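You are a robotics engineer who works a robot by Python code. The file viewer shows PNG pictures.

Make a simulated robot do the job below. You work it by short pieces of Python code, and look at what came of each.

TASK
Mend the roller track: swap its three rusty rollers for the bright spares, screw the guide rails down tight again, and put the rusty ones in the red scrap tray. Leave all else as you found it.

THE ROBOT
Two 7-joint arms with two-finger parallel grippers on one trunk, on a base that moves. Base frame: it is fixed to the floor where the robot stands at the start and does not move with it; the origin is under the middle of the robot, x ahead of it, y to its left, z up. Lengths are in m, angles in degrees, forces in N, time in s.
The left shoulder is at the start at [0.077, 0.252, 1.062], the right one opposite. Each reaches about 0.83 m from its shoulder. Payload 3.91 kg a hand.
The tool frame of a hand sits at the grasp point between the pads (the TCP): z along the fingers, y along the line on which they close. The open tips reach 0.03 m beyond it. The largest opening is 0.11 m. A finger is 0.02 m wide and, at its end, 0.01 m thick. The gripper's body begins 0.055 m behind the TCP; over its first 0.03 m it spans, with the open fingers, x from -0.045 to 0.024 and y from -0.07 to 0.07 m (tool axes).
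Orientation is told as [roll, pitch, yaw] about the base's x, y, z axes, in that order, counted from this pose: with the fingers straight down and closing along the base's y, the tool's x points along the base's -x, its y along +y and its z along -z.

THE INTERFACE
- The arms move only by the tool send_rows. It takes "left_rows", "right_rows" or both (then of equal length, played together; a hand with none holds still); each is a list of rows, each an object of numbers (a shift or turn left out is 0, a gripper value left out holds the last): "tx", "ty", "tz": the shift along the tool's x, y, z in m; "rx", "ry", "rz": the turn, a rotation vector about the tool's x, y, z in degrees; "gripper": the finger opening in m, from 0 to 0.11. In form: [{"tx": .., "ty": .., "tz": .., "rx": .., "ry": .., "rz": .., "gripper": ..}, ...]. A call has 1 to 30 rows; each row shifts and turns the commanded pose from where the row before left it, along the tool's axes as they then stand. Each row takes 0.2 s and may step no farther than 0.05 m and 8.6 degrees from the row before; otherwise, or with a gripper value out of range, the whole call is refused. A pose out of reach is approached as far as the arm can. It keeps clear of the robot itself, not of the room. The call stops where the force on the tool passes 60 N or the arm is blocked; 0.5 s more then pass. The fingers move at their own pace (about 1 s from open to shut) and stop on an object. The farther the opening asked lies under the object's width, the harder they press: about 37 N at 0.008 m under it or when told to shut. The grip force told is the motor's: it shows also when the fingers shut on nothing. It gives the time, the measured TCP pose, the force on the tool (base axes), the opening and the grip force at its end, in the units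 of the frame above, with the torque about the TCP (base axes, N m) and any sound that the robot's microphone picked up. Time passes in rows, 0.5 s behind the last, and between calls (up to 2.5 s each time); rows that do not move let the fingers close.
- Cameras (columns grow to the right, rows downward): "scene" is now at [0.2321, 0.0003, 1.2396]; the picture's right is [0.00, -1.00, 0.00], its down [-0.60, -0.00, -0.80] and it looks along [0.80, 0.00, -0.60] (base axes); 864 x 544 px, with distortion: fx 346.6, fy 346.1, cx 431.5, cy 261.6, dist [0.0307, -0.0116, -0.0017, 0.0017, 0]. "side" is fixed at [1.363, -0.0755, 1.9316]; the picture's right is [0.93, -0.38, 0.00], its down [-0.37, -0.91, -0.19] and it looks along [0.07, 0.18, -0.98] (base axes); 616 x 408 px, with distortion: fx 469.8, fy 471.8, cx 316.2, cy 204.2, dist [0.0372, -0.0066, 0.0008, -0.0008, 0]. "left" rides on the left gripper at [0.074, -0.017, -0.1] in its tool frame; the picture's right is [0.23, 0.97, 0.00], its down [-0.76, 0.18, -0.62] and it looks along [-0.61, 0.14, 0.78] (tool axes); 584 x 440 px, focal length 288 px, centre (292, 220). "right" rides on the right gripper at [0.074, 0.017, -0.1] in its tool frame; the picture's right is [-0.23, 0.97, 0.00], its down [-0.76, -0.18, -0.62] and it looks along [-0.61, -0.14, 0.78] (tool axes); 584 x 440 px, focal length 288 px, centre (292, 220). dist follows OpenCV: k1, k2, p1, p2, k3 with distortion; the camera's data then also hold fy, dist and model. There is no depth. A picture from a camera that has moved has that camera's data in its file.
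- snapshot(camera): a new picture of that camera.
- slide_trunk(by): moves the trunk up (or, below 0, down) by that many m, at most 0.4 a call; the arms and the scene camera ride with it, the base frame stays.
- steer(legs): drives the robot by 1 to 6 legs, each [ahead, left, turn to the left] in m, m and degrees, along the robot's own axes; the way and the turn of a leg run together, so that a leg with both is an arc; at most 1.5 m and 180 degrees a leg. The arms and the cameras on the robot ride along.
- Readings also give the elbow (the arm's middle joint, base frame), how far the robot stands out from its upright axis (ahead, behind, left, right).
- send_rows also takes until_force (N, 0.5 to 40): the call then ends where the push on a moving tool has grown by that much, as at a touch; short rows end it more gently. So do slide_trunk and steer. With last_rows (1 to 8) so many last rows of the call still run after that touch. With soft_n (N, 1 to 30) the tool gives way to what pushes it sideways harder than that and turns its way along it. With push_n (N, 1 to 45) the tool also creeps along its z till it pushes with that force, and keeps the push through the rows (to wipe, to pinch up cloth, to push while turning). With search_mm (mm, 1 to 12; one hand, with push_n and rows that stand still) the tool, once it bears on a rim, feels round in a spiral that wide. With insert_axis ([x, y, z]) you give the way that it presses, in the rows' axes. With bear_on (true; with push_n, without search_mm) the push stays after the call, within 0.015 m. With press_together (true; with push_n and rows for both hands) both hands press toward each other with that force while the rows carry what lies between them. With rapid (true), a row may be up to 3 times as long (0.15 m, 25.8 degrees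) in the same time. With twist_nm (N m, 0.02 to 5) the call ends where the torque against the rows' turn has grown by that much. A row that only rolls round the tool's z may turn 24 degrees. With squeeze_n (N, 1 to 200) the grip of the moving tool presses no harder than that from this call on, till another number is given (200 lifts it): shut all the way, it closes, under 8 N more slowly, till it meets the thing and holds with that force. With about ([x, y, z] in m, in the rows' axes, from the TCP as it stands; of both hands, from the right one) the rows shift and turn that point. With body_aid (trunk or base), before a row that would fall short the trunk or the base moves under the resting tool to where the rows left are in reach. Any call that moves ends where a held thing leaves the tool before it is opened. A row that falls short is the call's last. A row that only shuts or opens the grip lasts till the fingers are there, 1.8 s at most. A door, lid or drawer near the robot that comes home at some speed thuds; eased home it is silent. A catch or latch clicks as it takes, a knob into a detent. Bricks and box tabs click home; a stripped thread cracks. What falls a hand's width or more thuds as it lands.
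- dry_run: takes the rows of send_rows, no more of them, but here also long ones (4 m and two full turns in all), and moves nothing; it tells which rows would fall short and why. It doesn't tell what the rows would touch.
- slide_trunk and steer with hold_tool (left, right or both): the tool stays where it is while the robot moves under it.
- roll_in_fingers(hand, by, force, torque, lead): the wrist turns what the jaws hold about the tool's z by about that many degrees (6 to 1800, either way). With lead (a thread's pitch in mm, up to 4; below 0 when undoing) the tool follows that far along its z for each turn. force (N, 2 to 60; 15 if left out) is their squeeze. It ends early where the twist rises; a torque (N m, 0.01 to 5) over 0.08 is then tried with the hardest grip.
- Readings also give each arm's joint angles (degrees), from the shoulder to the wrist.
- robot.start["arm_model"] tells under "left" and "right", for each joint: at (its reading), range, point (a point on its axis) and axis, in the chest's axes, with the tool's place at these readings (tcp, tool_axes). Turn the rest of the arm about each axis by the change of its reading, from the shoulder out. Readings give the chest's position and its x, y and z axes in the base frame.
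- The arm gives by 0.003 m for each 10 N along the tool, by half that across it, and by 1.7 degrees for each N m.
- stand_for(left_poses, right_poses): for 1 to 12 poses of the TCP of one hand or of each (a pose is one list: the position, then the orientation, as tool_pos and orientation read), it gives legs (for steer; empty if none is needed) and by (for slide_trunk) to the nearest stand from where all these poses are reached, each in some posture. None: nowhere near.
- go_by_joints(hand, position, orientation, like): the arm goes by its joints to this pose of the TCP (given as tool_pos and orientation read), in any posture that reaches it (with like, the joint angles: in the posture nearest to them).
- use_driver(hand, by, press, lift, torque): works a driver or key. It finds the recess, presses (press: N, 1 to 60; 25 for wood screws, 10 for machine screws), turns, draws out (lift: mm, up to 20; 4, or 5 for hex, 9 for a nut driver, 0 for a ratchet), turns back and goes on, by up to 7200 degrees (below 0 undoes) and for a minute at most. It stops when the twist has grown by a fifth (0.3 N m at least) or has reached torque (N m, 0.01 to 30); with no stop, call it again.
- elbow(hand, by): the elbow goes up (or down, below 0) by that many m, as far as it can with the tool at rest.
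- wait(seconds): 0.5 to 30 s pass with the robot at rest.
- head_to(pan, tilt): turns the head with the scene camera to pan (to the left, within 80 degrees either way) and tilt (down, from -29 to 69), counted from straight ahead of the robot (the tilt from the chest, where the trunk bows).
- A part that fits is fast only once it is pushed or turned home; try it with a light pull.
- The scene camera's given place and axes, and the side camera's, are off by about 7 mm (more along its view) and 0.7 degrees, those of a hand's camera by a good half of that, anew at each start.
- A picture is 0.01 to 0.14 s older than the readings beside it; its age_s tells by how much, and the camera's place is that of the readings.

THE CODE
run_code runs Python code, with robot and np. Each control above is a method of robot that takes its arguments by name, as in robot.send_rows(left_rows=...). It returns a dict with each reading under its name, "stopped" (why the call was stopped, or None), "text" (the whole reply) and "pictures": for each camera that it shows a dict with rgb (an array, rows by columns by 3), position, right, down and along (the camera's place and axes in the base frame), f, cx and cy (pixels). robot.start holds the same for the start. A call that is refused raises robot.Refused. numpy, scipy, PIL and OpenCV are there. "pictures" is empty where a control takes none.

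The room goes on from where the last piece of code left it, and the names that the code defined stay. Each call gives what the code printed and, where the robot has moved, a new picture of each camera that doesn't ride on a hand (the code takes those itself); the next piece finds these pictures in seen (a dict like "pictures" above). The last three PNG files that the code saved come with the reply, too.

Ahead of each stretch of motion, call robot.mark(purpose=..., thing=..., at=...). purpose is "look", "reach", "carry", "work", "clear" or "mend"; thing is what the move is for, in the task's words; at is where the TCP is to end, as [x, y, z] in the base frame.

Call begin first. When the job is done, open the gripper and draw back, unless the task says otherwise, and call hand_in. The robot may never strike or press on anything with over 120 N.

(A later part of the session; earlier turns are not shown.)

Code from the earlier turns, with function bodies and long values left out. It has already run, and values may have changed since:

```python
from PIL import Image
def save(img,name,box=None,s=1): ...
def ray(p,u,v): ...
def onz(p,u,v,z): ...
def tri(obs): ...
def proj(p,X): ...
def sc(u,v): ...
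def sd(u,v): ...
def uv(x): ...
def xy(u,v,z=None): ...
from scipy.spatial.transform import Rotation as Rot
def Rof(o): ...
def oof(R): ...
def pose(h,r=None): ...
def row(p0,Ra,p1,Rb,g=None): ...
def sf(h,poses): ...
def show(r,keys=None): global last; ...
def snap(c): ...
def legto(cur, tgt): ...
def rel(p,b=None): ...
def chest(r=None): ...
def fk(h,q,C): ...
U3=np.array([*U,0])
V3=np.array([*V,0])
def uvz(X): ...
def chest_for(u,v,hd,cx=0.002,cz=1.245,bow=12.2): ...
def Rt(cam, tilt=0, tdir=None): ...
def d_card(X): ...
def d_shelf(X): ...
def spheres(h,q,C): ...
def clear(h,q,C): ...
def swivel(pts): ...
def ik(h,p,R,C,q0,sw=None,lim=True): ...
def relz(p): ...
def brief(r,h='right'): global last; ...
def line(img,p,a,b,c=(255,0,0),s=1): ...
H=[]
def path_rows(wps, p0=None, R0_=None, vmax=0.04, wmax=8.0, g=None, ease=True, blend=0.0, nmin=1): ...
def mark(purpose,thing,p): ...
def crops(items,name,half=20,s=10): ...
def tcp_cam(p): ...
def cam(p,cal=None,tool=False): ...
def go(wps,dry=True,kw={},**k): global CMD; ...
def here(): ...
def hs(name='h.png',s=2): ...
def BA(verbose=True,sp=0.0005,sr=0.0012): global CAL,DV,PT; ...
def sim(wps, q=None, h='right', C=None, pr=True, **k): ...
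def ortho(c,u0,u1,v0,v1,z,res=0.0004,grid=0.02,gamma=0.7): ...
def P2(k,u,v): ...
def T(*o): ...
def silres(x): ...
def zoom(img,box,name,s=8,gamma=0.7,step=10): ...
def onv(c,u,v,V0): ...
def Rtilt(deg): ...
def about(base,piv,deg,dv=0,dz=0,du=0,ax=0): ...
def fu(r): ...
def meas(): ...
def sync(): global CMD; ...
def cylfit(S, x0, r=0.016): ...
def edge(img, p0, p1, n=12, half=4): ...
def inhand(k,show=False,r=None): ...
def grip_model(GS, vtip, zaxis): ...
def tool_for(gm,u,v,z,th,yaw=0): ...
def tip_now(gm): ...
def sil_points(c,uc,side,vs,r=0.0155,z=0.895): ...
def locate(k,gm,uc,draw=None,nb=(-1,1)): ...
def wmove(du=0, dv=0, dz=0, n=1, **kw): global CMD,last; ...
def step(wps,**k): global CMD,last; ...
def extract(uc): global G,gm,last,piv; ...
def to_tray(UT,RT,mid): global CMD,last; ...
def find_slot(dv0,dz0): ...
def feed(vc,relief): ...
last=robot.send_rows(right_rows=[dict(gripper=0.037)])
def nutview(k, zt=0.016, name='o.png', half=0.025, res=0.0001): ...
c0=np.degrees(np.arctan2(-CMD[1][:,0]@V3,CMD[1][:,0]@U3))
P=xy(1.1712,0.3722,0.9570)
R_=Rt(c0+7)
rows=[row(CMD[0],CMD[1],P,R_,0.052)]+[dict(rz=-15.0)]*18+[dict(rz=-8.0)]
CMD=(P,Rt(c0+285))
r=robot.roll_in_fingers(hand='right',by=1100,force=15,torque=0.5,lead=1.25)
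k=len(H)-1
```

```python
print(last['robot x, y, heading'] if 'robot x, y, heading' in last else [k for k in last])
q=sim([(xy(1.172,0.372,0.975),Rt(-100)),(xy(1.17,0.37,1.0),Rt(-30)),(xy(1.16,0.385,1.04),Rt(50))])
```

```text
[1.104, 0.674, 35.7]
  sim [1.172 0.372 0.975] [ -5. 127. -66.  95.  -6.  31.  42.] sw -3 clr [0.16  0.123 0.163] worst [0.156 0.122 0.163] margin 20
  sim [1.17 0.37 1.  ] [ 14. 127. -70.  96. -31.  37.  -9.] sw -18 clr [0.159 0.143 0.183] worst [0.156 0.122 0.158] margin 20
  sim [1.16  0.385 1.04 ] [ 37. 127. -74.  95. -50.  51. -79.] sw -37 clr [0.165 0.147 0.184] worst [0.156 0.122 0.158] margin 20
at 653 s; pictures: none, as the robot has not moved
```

```python
cur=list(last['robot x, y, heading'])
def stand(u,v,hd): p=xy(u,v,0);return [p[0],p[1],hd+23]
def chest_at(st):
    cp,cR=chest();Q=Rot.from_rotvec([0,0,np.radians(st[2]-cur[2])]).as_matrix()
    return Q@(cp-np.array([cur[0],cur[1],0]))+np.array([st[0],st[1],0]),Q@cR
mid=stand(0.82,-0.287,-11);end=stand(0.80,-0.287,-18.5)
for name,sts in (('2leg',[cur,mid,end]),('1leg',[cur,end])):
    print(name,[np.round(legto(a,b),4) for a,b in zip(sts[:-1],sts[1:])])
    for a,b in zip(sts[:-1],sts[1:]):
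        L=legto(a,b)
        for s in np.linspace(0,1,6):
            th=np.radians(L[2]*s);M=np.array([[np.sin(th),-(1-np.cos(th))],[1-np.cos(th),np.sin(th)]])/th if s else np.eye(2)
            d=M@np.array(L[:2])*s;h=np.radians(a[2]);d=np.array([[np.cos(h),-np.sin(h)],[np.sin(h),np.cos(h)]])@d
            st=[a[0]+d[0],a[1]+d[1],a[2]+L[2]*s];Cc=chest_at(st)
            print('  ',uvz(np.array([st[0],st[1],0]))[0][:2].round(4),round(st[2]-23,1),clear('right',q,Cc).round(3),clear('left',np.array(last['left_joint angles']),Cc).round(3),uvz(fk('right',q,Cc)[0])[0].round(3))
Ce=chest_at(end)
q2=sim([(xy(0.676,0.43,0.95),Rt(35)),(xy(0.676,0.43,0.8835),Rt(35)),(xy(0.676,0.43,0.96),Rt(35)),(xy(0.7863,0.3723,1.01),Rt(120)),(xy(0.7863,0.3723,0.96),Rt(120))]+[(xy(0.7863,0.3723,0.957),Rt(c)) for c in (60,0,-60,-120,-175)],q=q,C=Ce)
```

```text
2leg [array([ -0.0581,  -0.0012, -23.7   ]), array([-0.0194, -0.0051, -7.5   ])]
   [ 0.8777 -0.289 ] 12.7 [0.165 0.147 0.184] [0.586 0.248 1.109] [1.16  0.385 1.04 ]
   [ 0.8663 -0.2867] 8.0 [0.152 0.179 0.158] [0.604 0.233 1.108] [1.092 0.408 1.04 ]
   [ 0.8548 -0.2853] 3.2 [0.154 0.211 0.139] [0.62  0.219 1.107] [1.022 0.426 1.04 ]
   [ 0.8431 -0.2849] -1.5 [0.162 0.243 0.126] [0.624 0.202 1.105] [0.951 0.438 1.04 ]
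   [ 0.8315 -0.2855] -6.3 [0.163 0.276 0.119] [0.617 0.18  1.102] [0.88  0.444 1.04 ]
   [ 0.82  -0.287] -11.0 [0.164 0.308 0.118] [0.609 0.159 1.099] [0.808 0.444 1.04 ]
   [ 0.82  -0.287] -11.0 [0.164 0.308 0.118] [0.609 0.159 1.099] [0.808 0.444 1.04 ]
   [ 0.816  -0.2868] -12.5 [0.163 0.319 0.118] [0.605 0.153 1.097] [0.784 0.443 1.04 ]
   [ 0.812  -0.2867] -14.0 [0.162 0.33  0.119] [0.601 0.147 1.094] [0.761 0.442 1.04 ]
   [ 0.808  -0.2867] -15.5 [0.159 0.34  0.12 ] [0.597 0.141 1.092] [0.738 0.441 1.04 ]
   [ 0.804  -0.2868] -17.0 [0.157 0.351 0.122] [0.593 0.136 1.09 ] [0.715 0.439 1.04 ]
   [ 0.8   -0.287] -18.5 [0.153 0.361 0.125] [0.589 0.13  1.088] [0.692 0.436 1.04 ]
1leg [array([ -0.0785,  -0.006 , -31.2   ])]
   [ 0.8777 -0.289 ] 12.7 [0.165 0.147 0.184] [0.586 0.248 1.109] [1.16  0.385 1.04 ]
   [ 0.8624 -0.2852] 6.5 [0.151 0.189 0.151] [0.608 0.229 1.107] [1.07  0.415 1.04 ]
   [ 0.8469 -0.2831] 0.2 [0.16  0.232 0.128] [0.625 0.21  1.104] [0.977 0.436 1.04 ]
   [ 0.8311 -0.2827] -6.0 [0.162 0.275 0.116] [0.615 0.182 1.1  ] [0.882 0.446 1.04 ]
   [ 0.8154 -0.284 ] -12.3 [0.166 0.319 0.115] [0.603 0.155 1.094] [0.787 0.446 1.04 ]
   [ 0.8   -0.287] -18.5 [0.153 0.361 0.125] [0.589 0.13  1.088] [0.692 0.436 1.04 ]
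  sim [0.676 0.43  0.95 ] [ 41. 118. -85.  93. -55.  42. -94.] sw -34 clr [0.111 0.361 0.133] worst [0.111 0.361 0.126] margin 21
  sim [0.676 0.43  0.884] [ 41. 110. -91.  88. -55.  35. -94.] sw -30 clr [0.091 0.361 0.133] worst [0.091 0.361 0.126] margin 21
  sim [0.676 0.43  0.96 ] [ 41. 119. -85.  93. -55.  43. -94.] sw -35 clr [0.115 0.361 0.133] worst [0.091 0.361 0.126] margin 21
  sim [0.786 0.372 1.01 ] [  46.  120.  -69.  110.  -73.   55. -149.] sw -52 clr [0.057 0.361 0.201] worst [0.057 0.361 0.126] margin 21
  sim [0.786 0.372 0.96 ] [  44.  115.  -73.  108.  -77.   49. -147.] sw -49 clr [0.077 0.361 0.201] worst [0.057 0.361 0.126] margin 21
  sim [0.786 0.372 0.957] [ 39. 116. -70. 108. -75.  46. -88.] sw -46 clr [0.087 0.361 0.201] worst [0.057 0.361 0.126] margin 21
  sim [0.786 0.372 0.957] [ 32. 117. -67. 108. -72.  43. -29.] sw -42 clr [0.091 0.361 0.19 ] worst [0.057 0.361 0.126] margin 21
  sim [0.786 0.372 0.957] [ 24. 119. -63. 108. -67.  38.  28.] sw -36 clr [0.095 0.361 0.16 ] worst [0.057 0.361 0.126] margin 21
  sim [0.786 0.372 0.957] [ 12. 122. -58. 108. -57.  32.  82.] sw -27 clr [0.101 0.361 0.177] worst [0.057 0.361 0.126] margin 21
  sim [0.786 0.372 0.957] [ -0. 127. -55. 108. -41.  25. 125.] sw -17 clr [0.101 0.361 0.191] worst [0.057 0.361 0.126] margin 20
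at 653 s; pictures: none, as the robot has not moved
```

```python
mark('clear','rail nut',xy(1.16,0.385,1.04))
r=go([(xy(1.172,0.372,0.98),Rt(-85),0.046),(xy(1.17,0.375,1.01),Rt(-30),0.046),(xy(1.16,0.385,1.04),Rt(50),0.046)],vmax=0.02,wmax=8,blend=0.5)
hs('h.png');k=len(H)-1
cur=list(last['robot x, y, heading']);mid=stand(0.82,-0.289,-11);end=stand(0.80,-0.287,-18.5)
legs=[legto(cur,mid),legto(mid,end)];print(legs)
mark('reach','rail nut',xy(0.692,0.436,1.04))
r=robot.steer(legs=legs);brief(r);print(r['robot x, y, heading'],uvz(np.array(r['robot x, y, heading'][:2]+[0])))
sync();hs('h2.png')
```

```text
t 657.2 stop None | uvz [1.1589 0.3849 1.0418] o [-0.1, -0.1, -106.8] F [0.6, -0.6, -0.4] M [-0.03, -0.01, 0.0] w 0.0461 0.1
   q [ 36.7 127.3 -74.3  95.  -50.5  51.4 -78.7] sw -37 clr [0.165 0.147 0.185]
   >> right joints allow a turn about the tool's z of: [330.0, -100.0]
   >> stops so far: 2, the hardest at 96 N
H 75 [1.1584 0.3861 1.0408] [  -0.07   -0.05 -106.69]
[[-0.05811363327204708, 0.0008326615695113434, -23.700000000000006], [-0.018845166451947486, -0.007031149635606555, -7.499999999999999]]
t 659.8 stop None | uvz [0.6862 0.4315 1.0417] o [-0.1, 0.0, -138.5] F [0.3, -0.5, -0.2] M [0.01, 0.02, 0.04] w 0.0461 0.0
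   q [ 36.7 127.3 -74.2  94.9 -50.5  51.4 -78.6] sw -37 clr [0.15  0.363 0.128]
   >> stops so far: 2, the hardest at 96 N
[1.037, 0.6392, 3.8] [[ 0.8024 -0.2832  0.    ]]
   synced [0.6855 0.4319 1.0405] [  -0.1    -0.02 -138.56]
H 76 [0.6849 0.4322 1.0403] [  -0.1    -0.04 -138.63]
at 660 s; pictures: scene, side, h.png, h2.png
```

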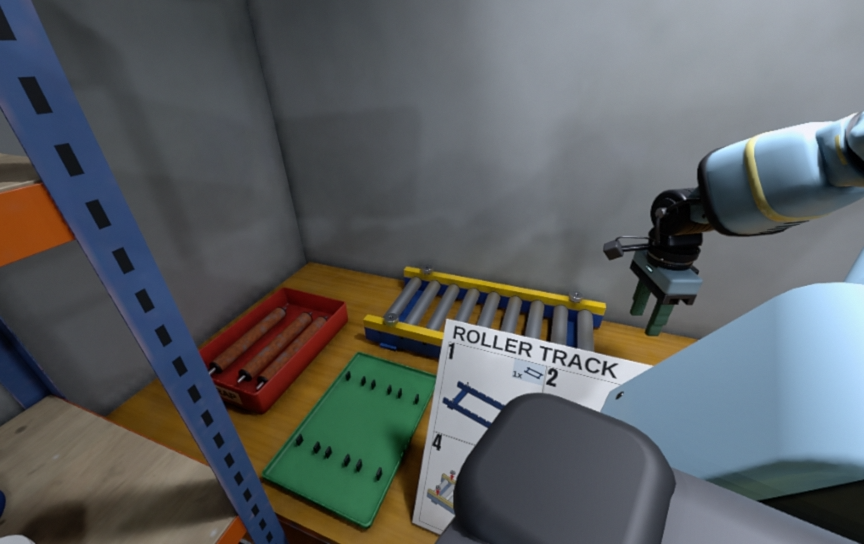

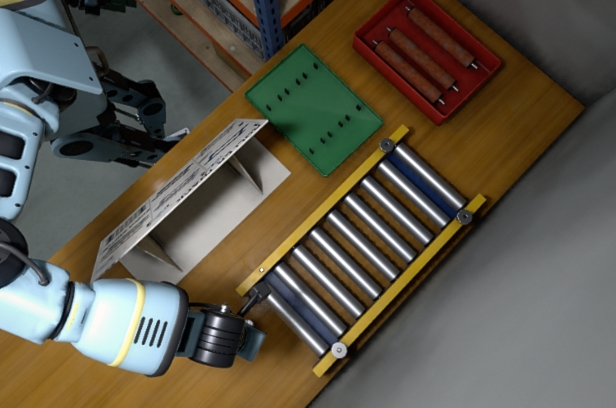

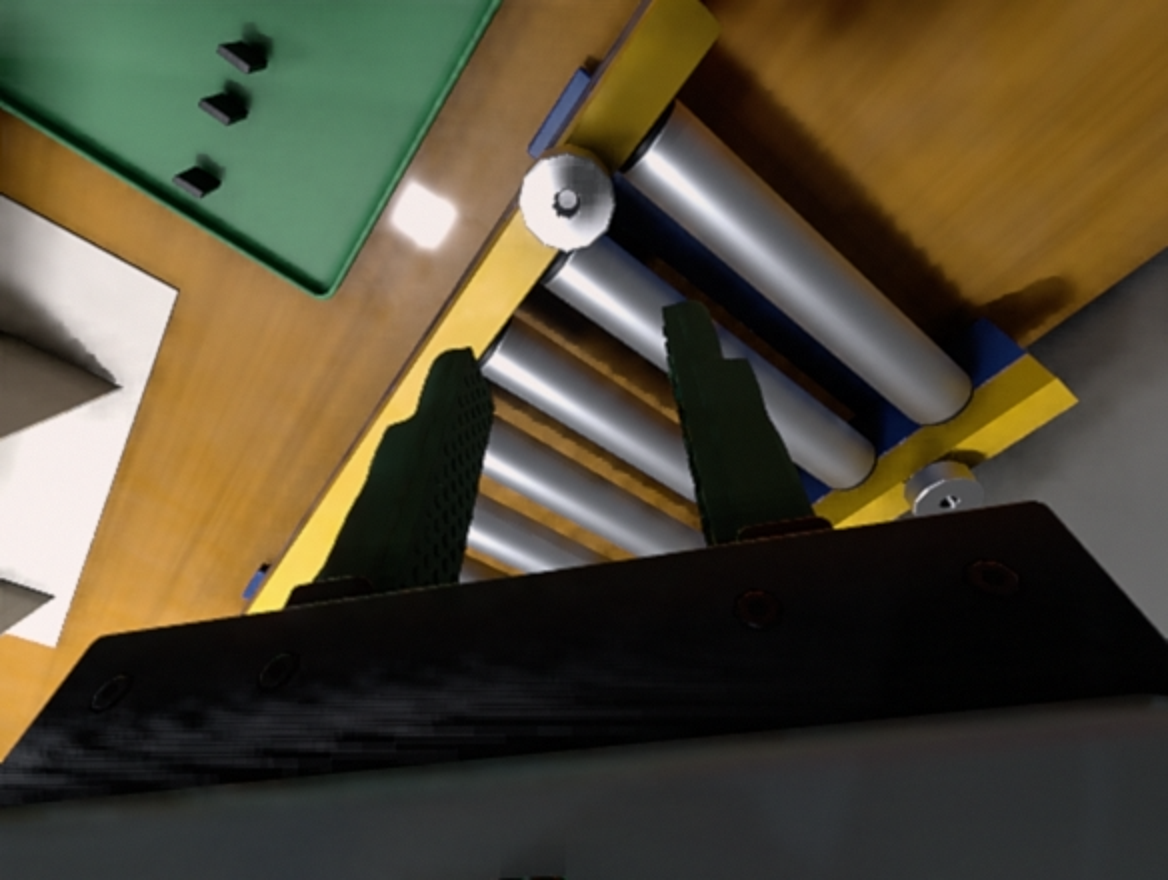

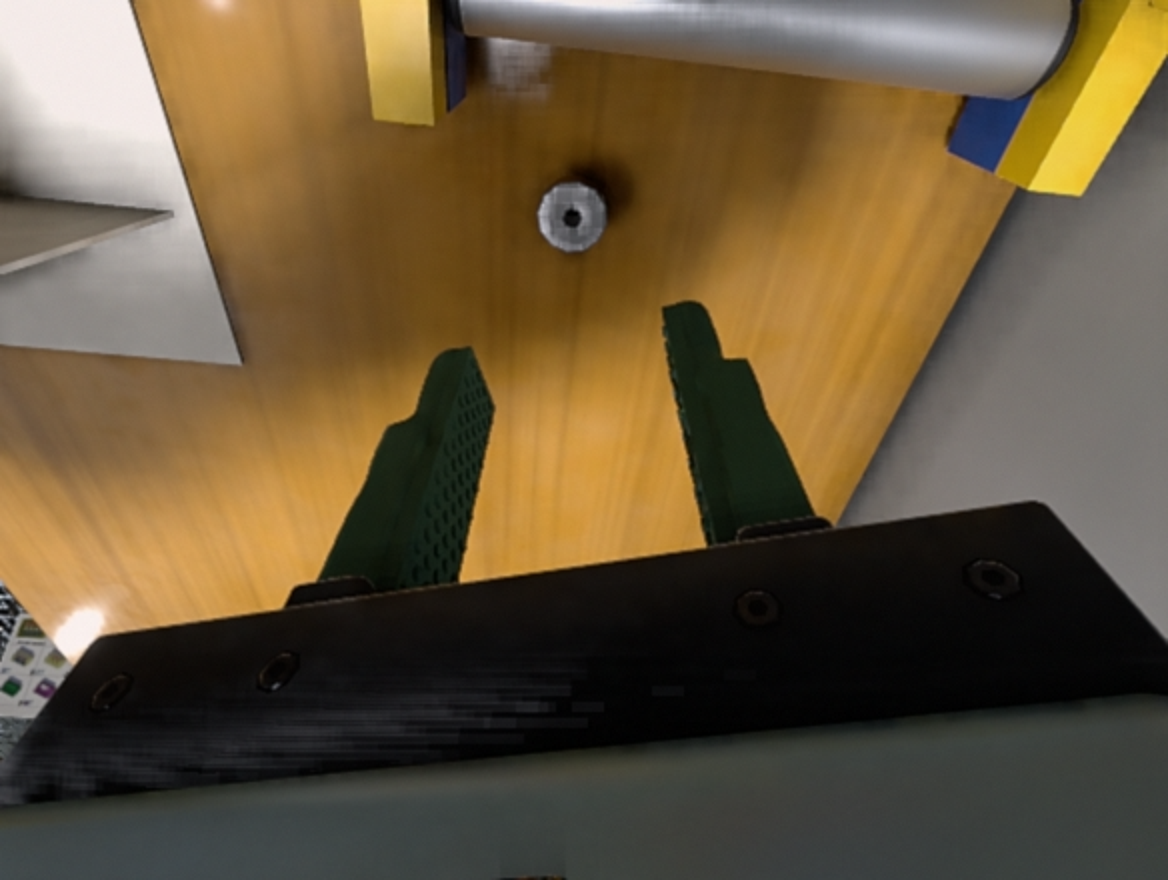

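```python
k=len(H)-1
Image.fromarray(np.hstack([ortho(cam(H[k]),0.65,0.70,0.405,0.455,0.867,res=0.0001,grid=0.01),ortho(cam(H[57]),0.65,0.70,0.405,0.455,0.867,res=0.0001,grid=0.01),ortho(cam(H[11]),0.65,0.70,0.405,0.455,0.867,res=0.0001,grid=0.01)])).save('o.png')
Image.fromarray(np.hstack([ortho(cam(H[kk]),1.14,1.20,0.345,0.405,0.938,res=0.00012,grid=0.01) for kk in (12,75)])).save('o2.png')
print(uvz(onz(cam(H[k]),572/2-.25,217.5/2-.25,0.867)))
Image.fromarray(np.hstack([nutview(13,H[13]['tcp'][2]-0.938 if 'tcp' in H[13] else tcp_cam(H[13])[0][2]-0.938,None),nutview(74,0.0169,None)])).save('n.png')
```

```text
[[0.6748 0.4297 0.867 ]]
at 660 s; pictures: o.png, o2.png, n.png
```

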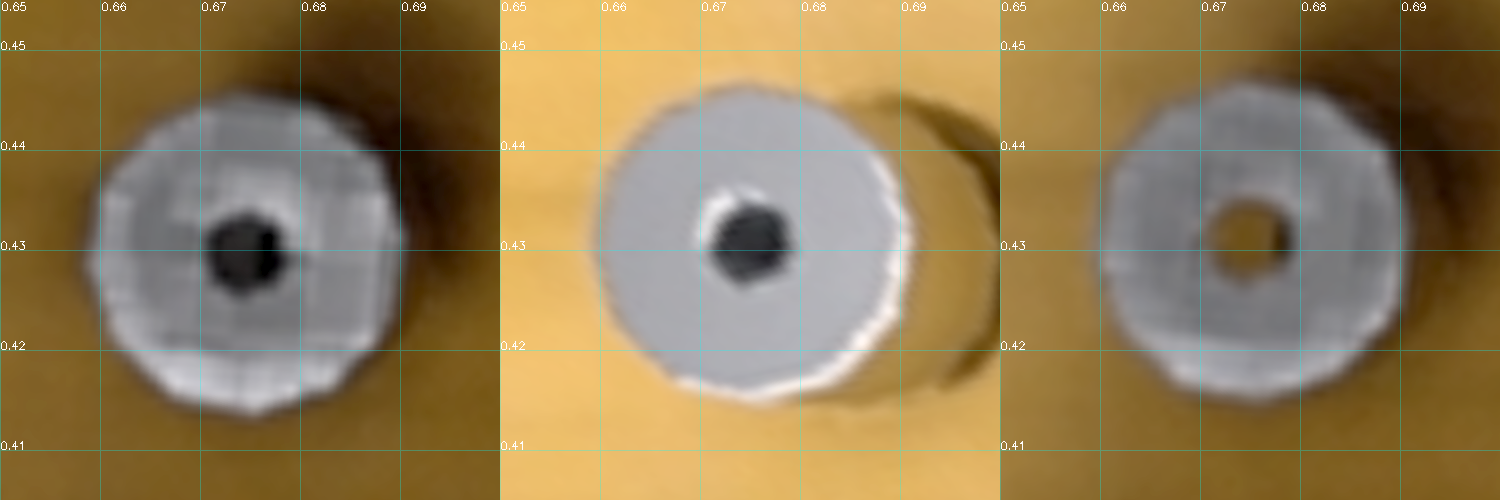

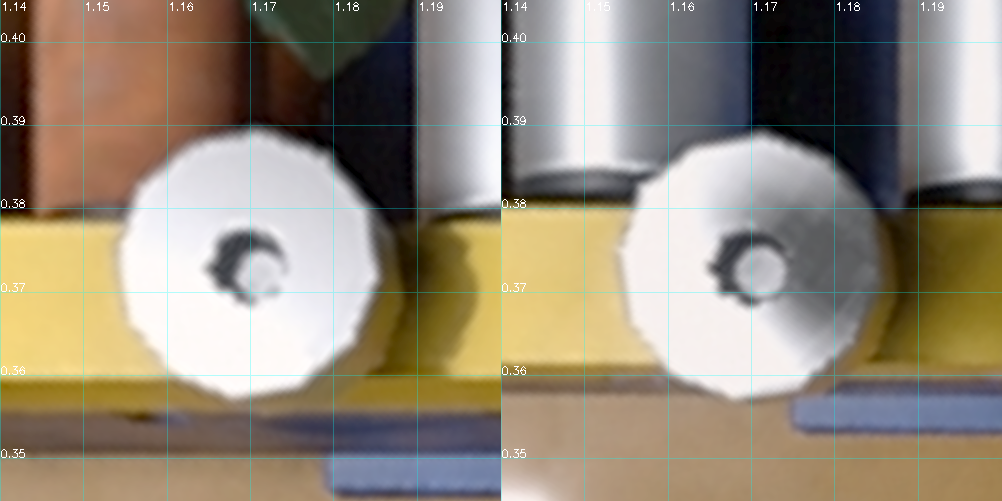

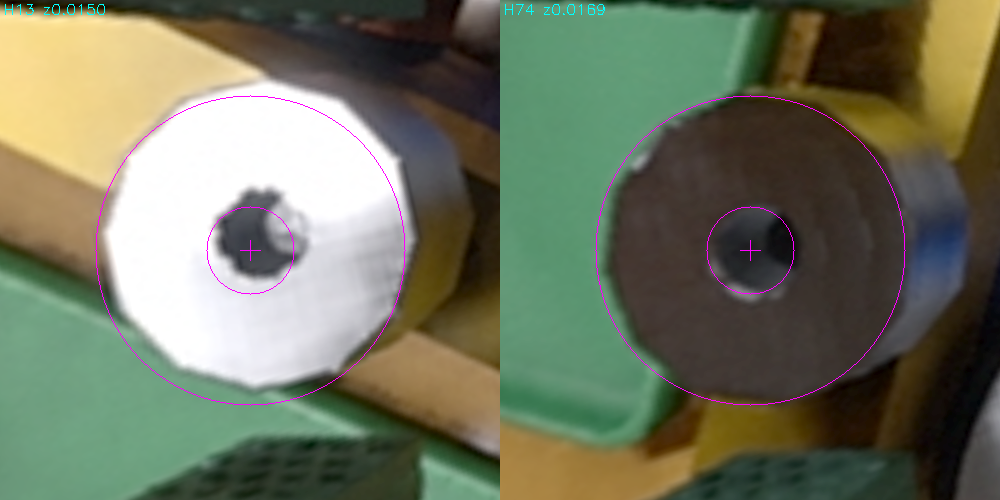

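```python
N1=np.array([0.6748,0.4302]);NL=np.array([0.7863,0.3723])
q2=sim([(xy(*N1,0.93),Rt(66)),(xy(*N1,0.90),Rt(72)),(xy(*N1,0.884),Rt(72)),(xy(*N1,0.93),Rt(72)),(xy(0.70,0.42,0.985),Rt(90)),(xy(0.765,0.385,1.012),Rt(120)),(xy(*NL,1.008),Rt(127)),(xy(*NL,0.96),Rt(127))])
mark('reach','rail nut',xy(*N1,0.884))
r=go([(xy(*N1,0.93),Rt(68),0.042),(xy(*N1,0.903),Rt(72),0.042)],vmax=0.022,wmax=8)
hs('h.png');k=len(H)-1
Image.fromarray(ortho(cam(H[k]),0.65,0.70,0.405,0.455,0.867,res=0.0001,grid=0.01)).save('o.png');print(uvz(meas()[0]))
```

```text
sim [0.675 0.43  0.93 ] [  46.  115.  -89.   91.  -60.   43. -122.] sw -37 clr [0.101 0.363 0.146] worst [0.101 0.363 0.129] margin 21
  sim [0.675 0.43  0.9  ] [  47.  111.  -92.   89.  -61.   40. -128.] sw -36 clr [0.09  0.363 0.148] worst [0.09  0.363 0.129] margin 21
  sim [0.675 0.43  0.884] [  47.  109.  -94.   87.  -60.   38. -128.] sw -35 clr [0.085 0.363 0.148] worst [0.085 0.363 0.129] margin 21
  sim [0.675 0.43  0.93 ] [  48.  115.  -89.   91.  -61.   43. -128.] sw -38 clr [0.1   0.363 0.148] worst [0.085 0.363 0.129] margin 21
  sim [0.7   0.42  0.985] [  49.  121.  -81.   97.  -65.   51. -139.] sw -45 clr [0.108 0.363 0.158] worst [0.085 0.363 0.129] margin 21
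  sim [0.765 0.385 1.012] [  49.  121.  -71.  107.  -72.   56. -154.] sw -53 clr [0.069 0.363 0.188] worst [0.069 0.363 0.129] margin 18
  sim [0.786 0.372 1.008] [  48.  119.  -69.  110.  -75.   57. -155.] sw -55 clr [0.06  0.363 0.198] worst [0.06  0.363 0.129] margin 17
  sim [0.786 0.372 0.96 ] [  47.  114.  -73.  108.  -79.   51. -153.] sw -51 clr [0.08  0.363 0.198] worst [0.06  0.363 0.129] margin 17
t 662.0 stop None | uvz [0.6746 0.4297 0.9034] o [0.3, -0.1, -85.3] F [0.0, -0.5, -0.8] M [-0.02, -0.02, -0.03] w 0.042 0.0
   q [  46.7  111.8  -91.5   89.3  -60.3   39.2 -128.2] sw -35 clr [0.091 0.363 0.149]
   >> right joints allow a turn about the tool's z of: [360.0, -50.0]
   >> stops so far: 2, the hardest at 96 N
H 77 [0.6738 0.4303 0.9017] [  0.28  -0.09 -85.2 ]
[[0.6742 0.43   0.9021]]
at 662 s; pictures: scene, side, h.png, o.png
```

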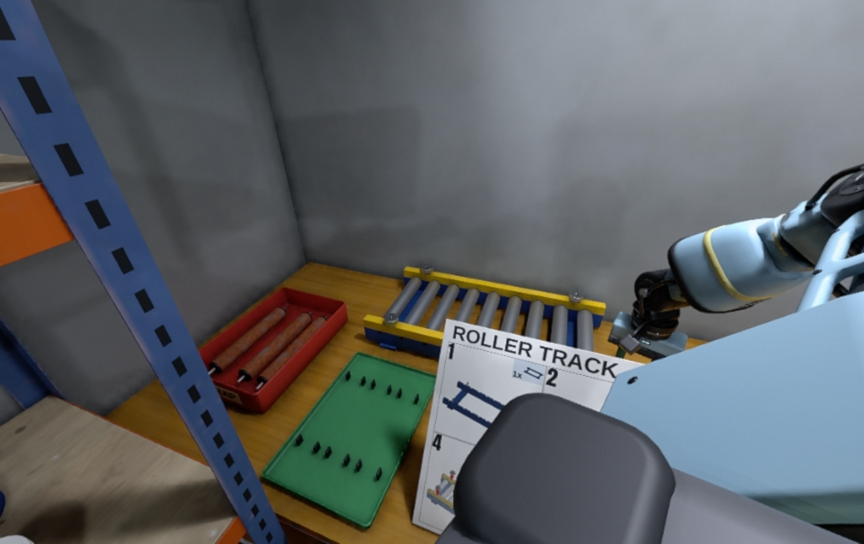

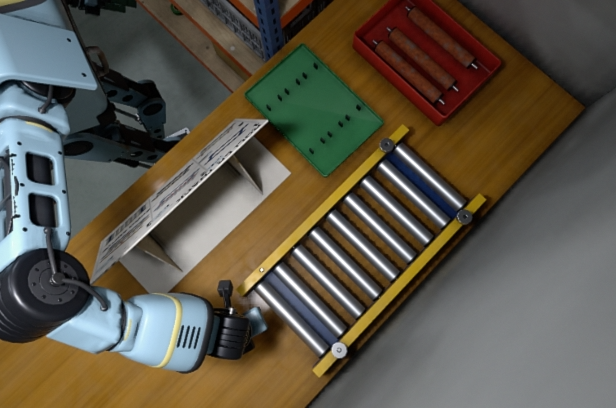

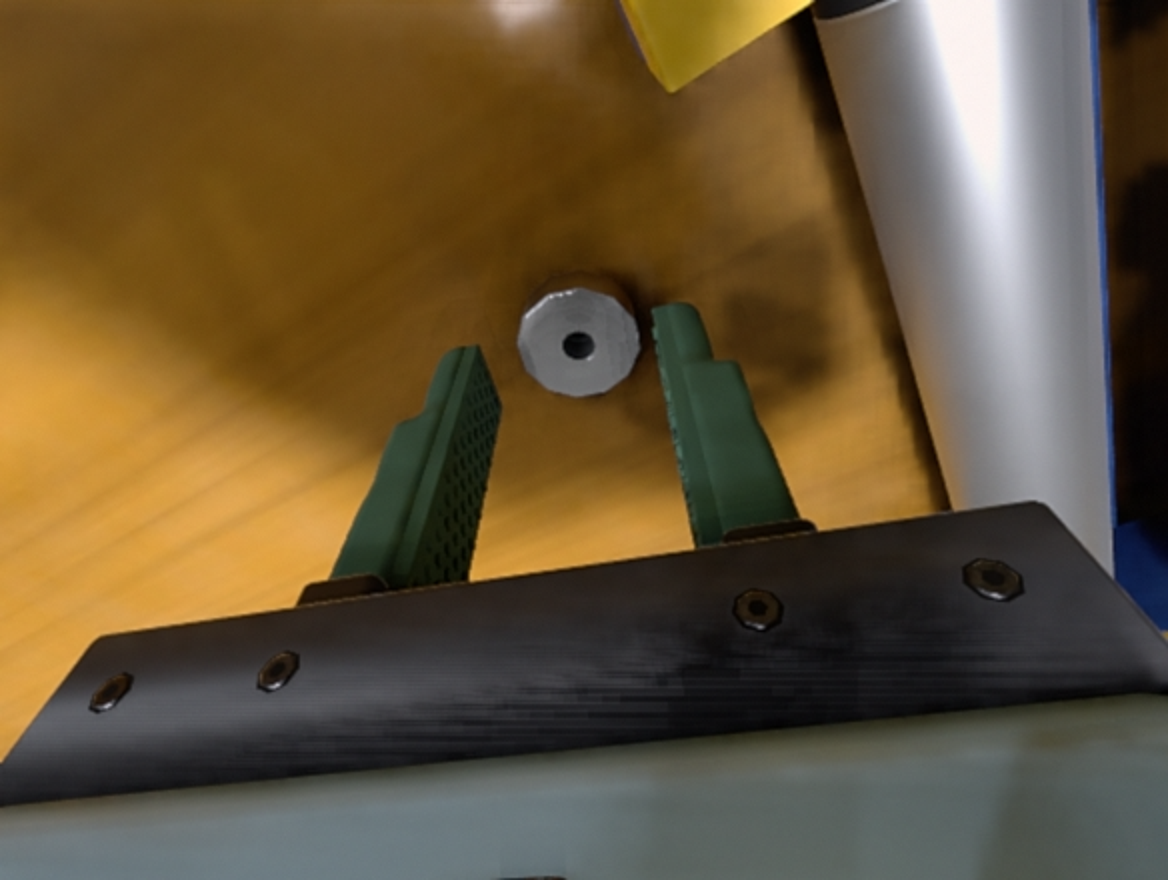

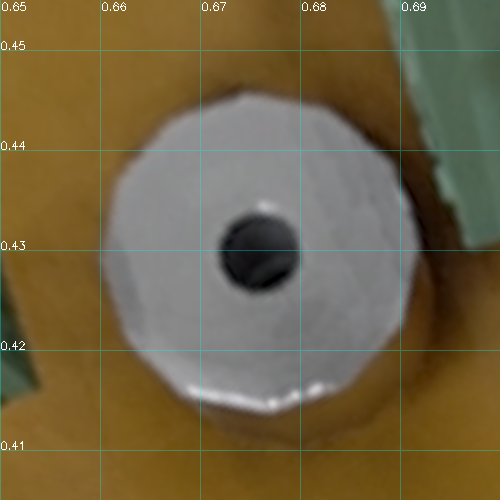

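```python
r=wmove(du=0.0018,dv=-0.0004,dz=-0.0182,n=4,until_force=8)
hs('h.png');k=len(H)-1;print(uvz(meas()[0]))
nutview(k,meas()[0][2]-0.867,'n.png');
```

```text
t 663.3 ok ('F(u,v,z)', array([-0.3, -0.3, -1.4]), 'M(u,v,z)', array([-0.  ,  0.01,  0.  ])) (array([0.6767, 0.431 , 0.8841]), np.float64(-0.08), np.float64(-18.31)) []
H 78 [0.6763 0.4313 0.8841] [  0.2   -0.05 -85.22]
[[0.6767 0.431  0.8841]]
at 663 s; pictures: scene, side, h.png, n.png
```

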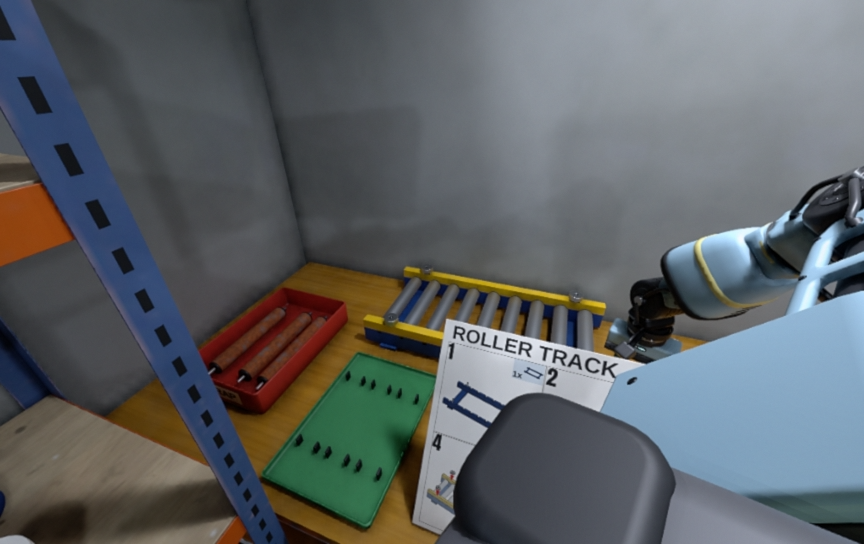

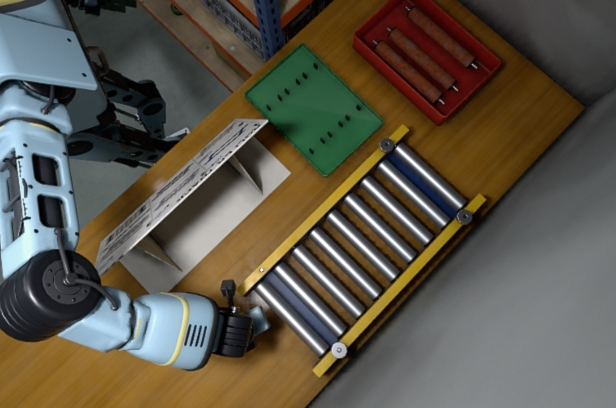

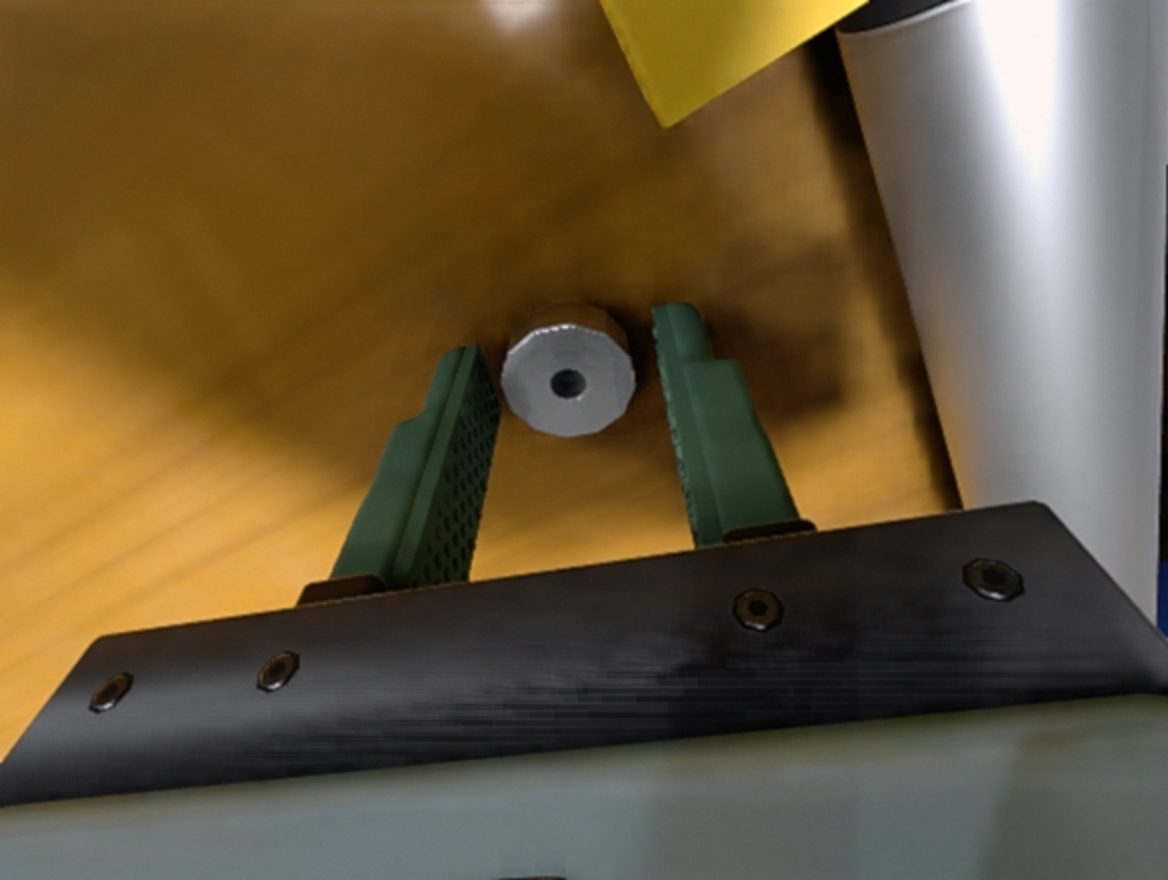

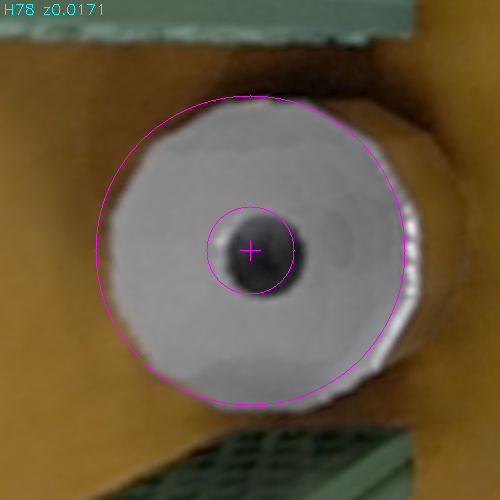

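```python
d=np.array([0.0012,-0.0004,0.0])
r=robot.send_rows(right_rows=[dict(tx=0.0012,ty=-0.0004,gripper=0.0),{},{},{},{}]);brief(r);print(fu(r))
GN=meas();print(uvz(GN[0]));ZT=GN[0][2]-0.867
assert 0.027<r['right_width']<0.032
sync()
mark('carry','rail nut',xy(*NL,0.961))
r=go([(xy(*N1,0.93),Rt(74)),(xy(0.69,0.425,0.985),Rt(90)),(xy(0.765,0.385,1.012),Rt(120)),(xy(*NL,1.006),Rt(127))],vmax=0.025,wmax=8,blend=0.7)
hs('h.png');k=len(H)-1;print(uvz(meas()[0]),ZT)
Image.fromarray(np.hstack([ortho(cam(H[k]),0.765,0.805,0.353,0.393,z,res=0.00008,grid=0.005) for z in (0.9306,0.920)])).save('o.png')
nutview(k,ZT,'n.png');
```

```text
t 664.3 stop None | uvz [0.6774 0.4293 0.8845] o [0.2, -0.1, -85.4] F [-0.1, -0.8, 0.7] M [-0.02, -0.01, -0.03] w 0.029 36.9
   q [  46.4  109.3  -92.8   87.8  -60.1   37.4 -128. ] sw -34 clr [0.086 0.363 0.149]
   >> right joints allow a turn about the tool's z of: [360.0, -50.0]
   >> stops so far: 2, the hardest at 96 N
('F(u,v,z)', array([-0.4,  0.7,  0.7]), 'M(u,v,z)', array([-0.02,  0.  , -0.03]))
[[0.6768 0.4291 0.8842]]
   synced [0.6768 0.4291 0.8842] [  0.19  -0.07 -85.3 ]
t 666.8 stop None | uvz [0.7873 0.3726 1.006 ] o [-0.1, -0.1, -29.9] F [-0.1, 0.0, -0.1] M [-0.01, 0.03, 0.0] w 0.029 36.6
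   q [  47.6  118.8  -68.5  109.4  -74.8   56.6 -155.3] sw -54 clr [0.062 0.364 0.197]
   >> right joints allow a turn about the tool's z of: [360.0, -10.0]
   >> stops so far: 2, the hardest at 96 N
H 79 [0.7865 0.3739 1.0056] [ -0.08   0.01 -29.9 ]
[[0.7869 0.3733 1.0054]] 0.01715238315957124
at 667 s; pictures: scene, side, h.png, o.png, n.png
```

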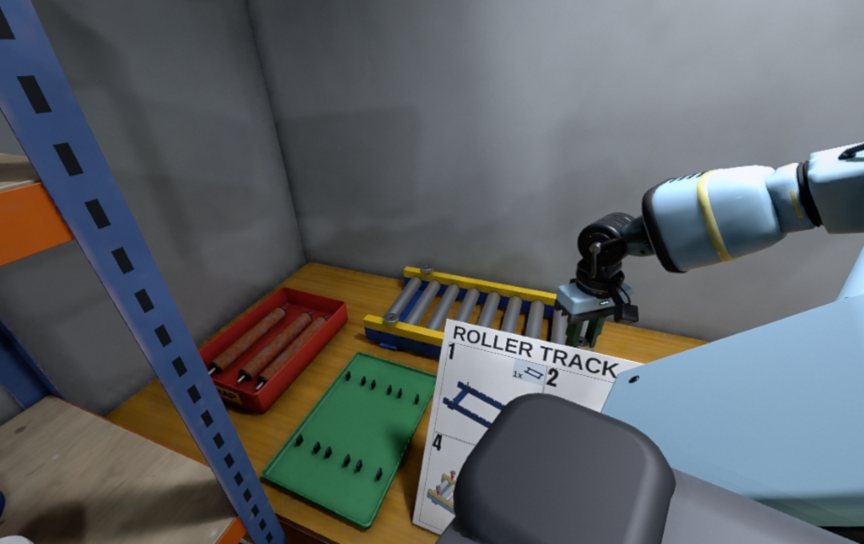

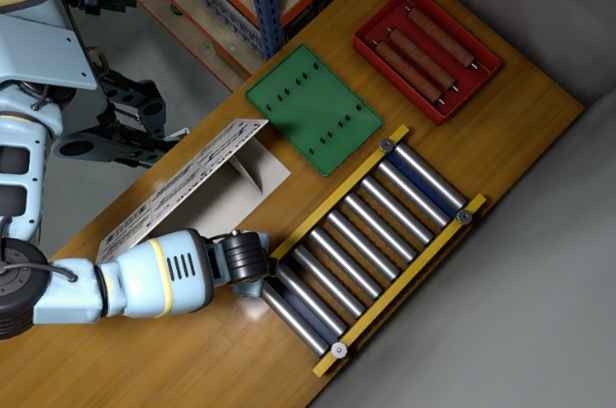

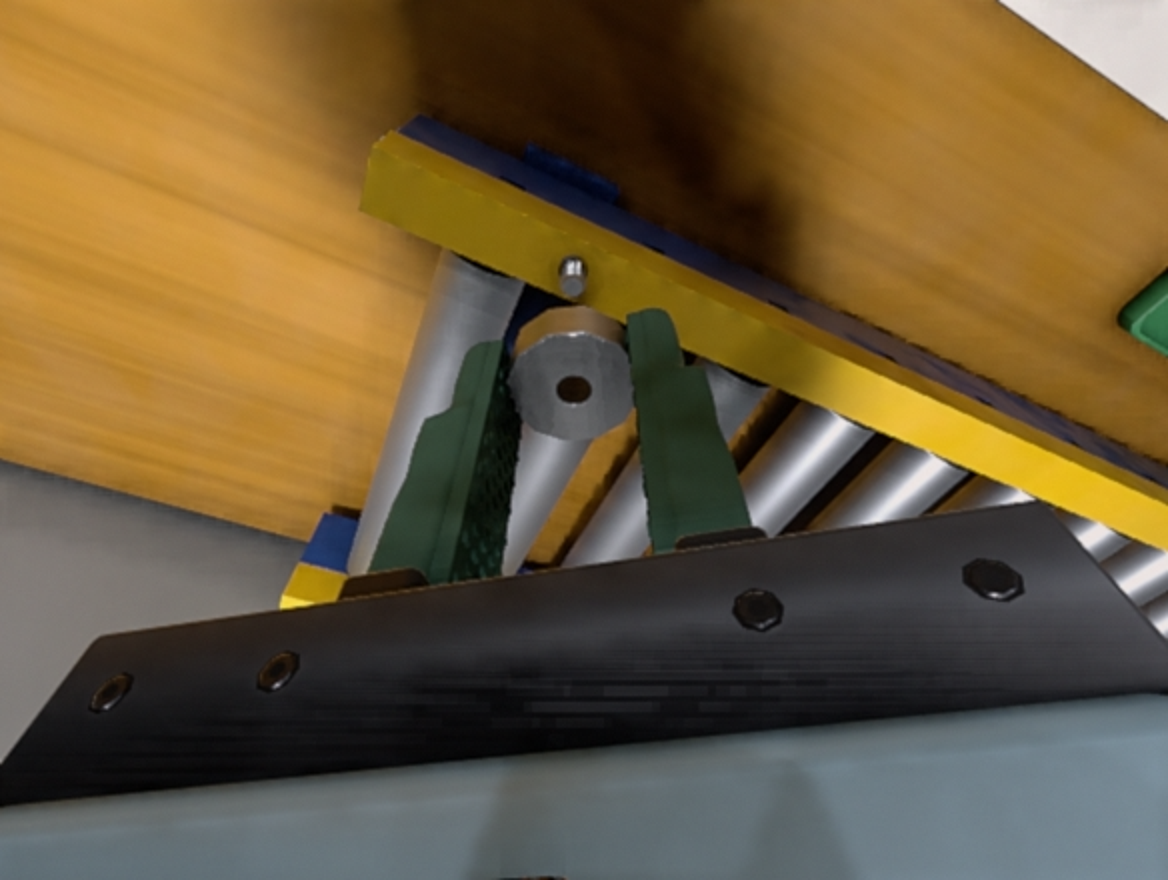

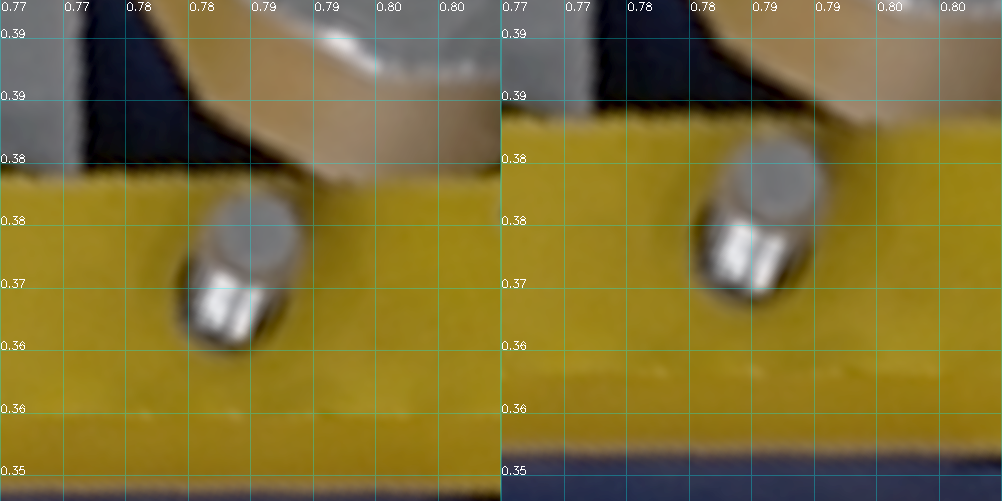

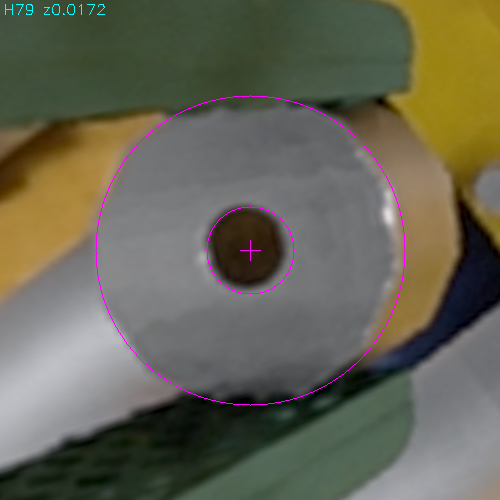

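```python
TG=uvz(meas()[0])[0]+[-0.0014,0,0];print(TG)
r=wmove(du=-0.0014,dz=-0.032,n=4)
m=uvz(meas()[0])[0];print(m,TG[:2]-m[:2])
hs('h.png');k=len(H)-1
Image.fromarray(np.vstack([ortho(cam(H[kk]),0.71,0.83,0.35,0.40,0.920,res=0.000125,grid=0.005) for kk in (k-1,k)])).save('o.png')
```

```text
[0.7855 0.3733 1.0054]
t 668.6 ok ('F(u,v,z)', array([ 0.9, -0.3, -1.1]), 'M(u,v,z)', array([-0.04,  0.  , -0.01])) (array([0.7845, 0.373 , 0.9746]), np.float64(0.05), np.float64(37.02)) []
[0.7845 0.373  0.9746] [0.001  0.0003]
H 80 [0.7842 0.3729 0.9745] [ -0.13   0.09 -29.95]
at 669 s; pictures: scene, side, h.png, o.png
```

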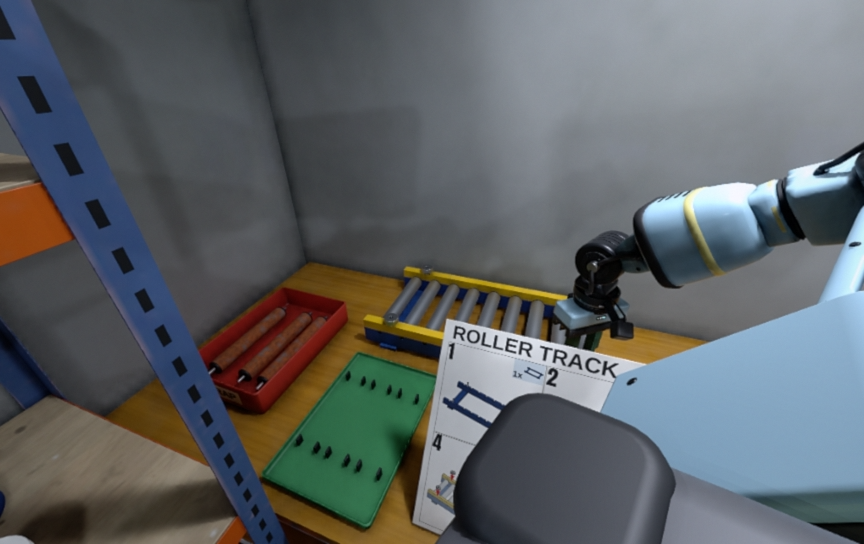

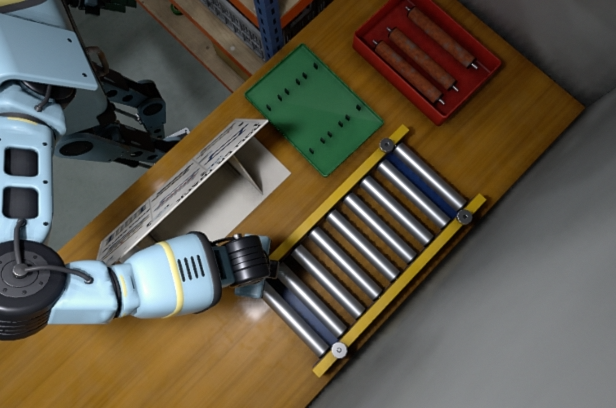

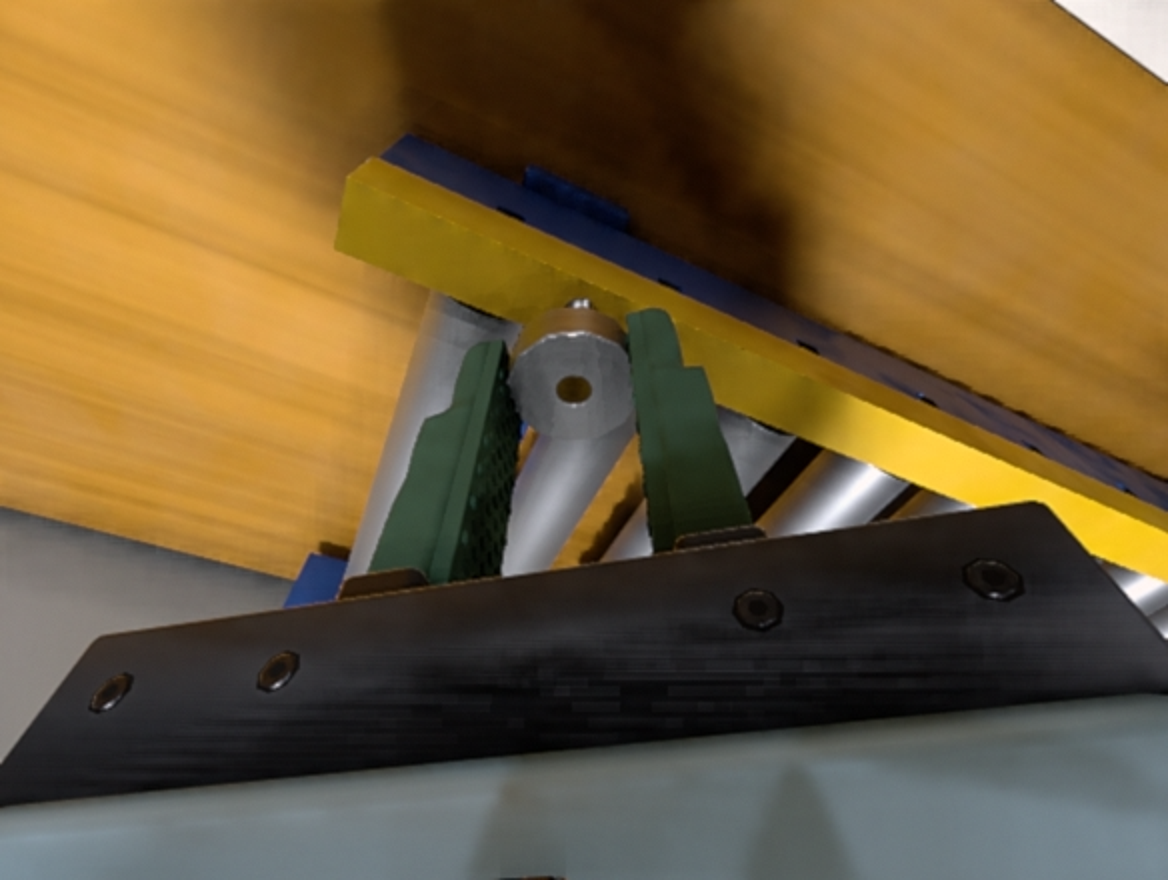

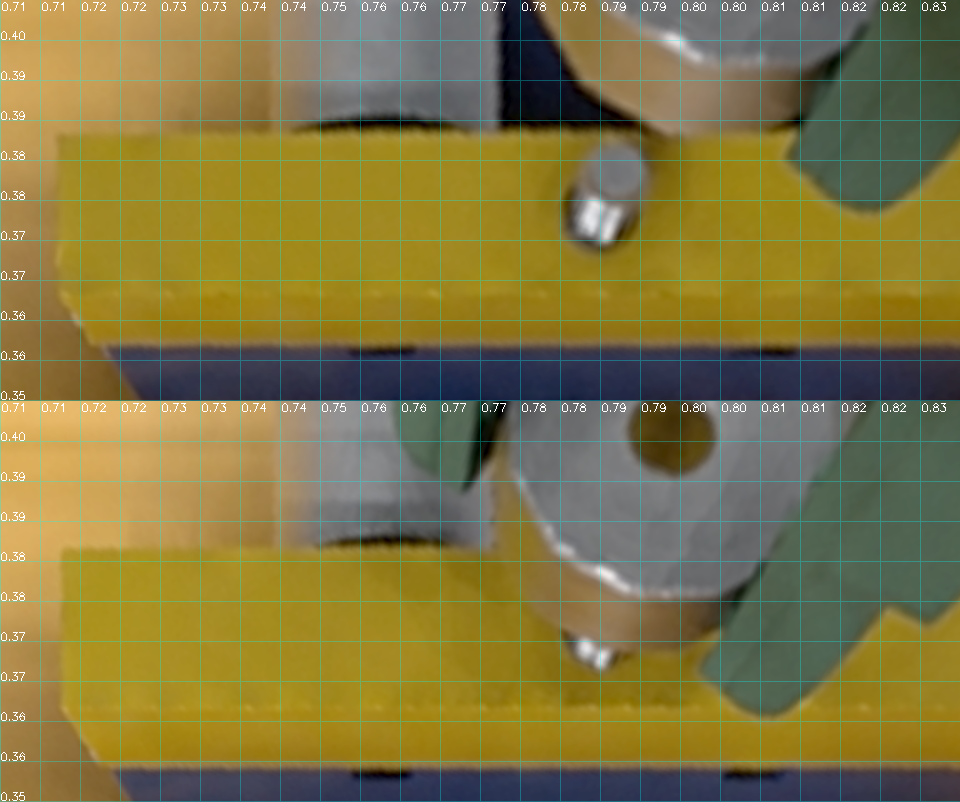

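```python
r=wmove(du=0.0011,dv=-0.0004,dz=-0.004,n=1)
r=wmove(dz=-0.012,n=6,until_force=4)
print(r['stopped']);print(uvz(meas()[0]),oof(meas()[1]))
hs('h.png');k=len(H)-1
```

```text
t 669.2 ok ('F(u,v,z)', array([ 0.4,  0.4, -0.5]), 'M(u,v,z)', array([-0.01, -0.01,  0.  ])) (array([0.7867, 0.3731, 0.9708]), np.float64(-0.03), np.float64(36.99)) []
t 671.1 stopped ('F(u,v,z)', array([-0.8,  0.4,  1.7]), 'M(u,v,z)', array([-0.01,  0.04, -0.01])) (array([0.7855, 0.3718, 0.9609]), np.float64(0.01), np.float64(36.99)) []
stopped in row 6 (right hand): the force on the tool changed by as much as was asked; the commanded pose now lies on the row's line, as far along as the tool got
[[0.7855 0.3718 0.9609]] [np.float64(-0.008239851317426525), np.float64(0.014812913813250466), np.float64(-30.010073471560933)]
H 81 [0.7856 0.3721 0.9609] [ -0.02   0.03 -30.02]
at 671 s; pictures: scene, side, h.png
```

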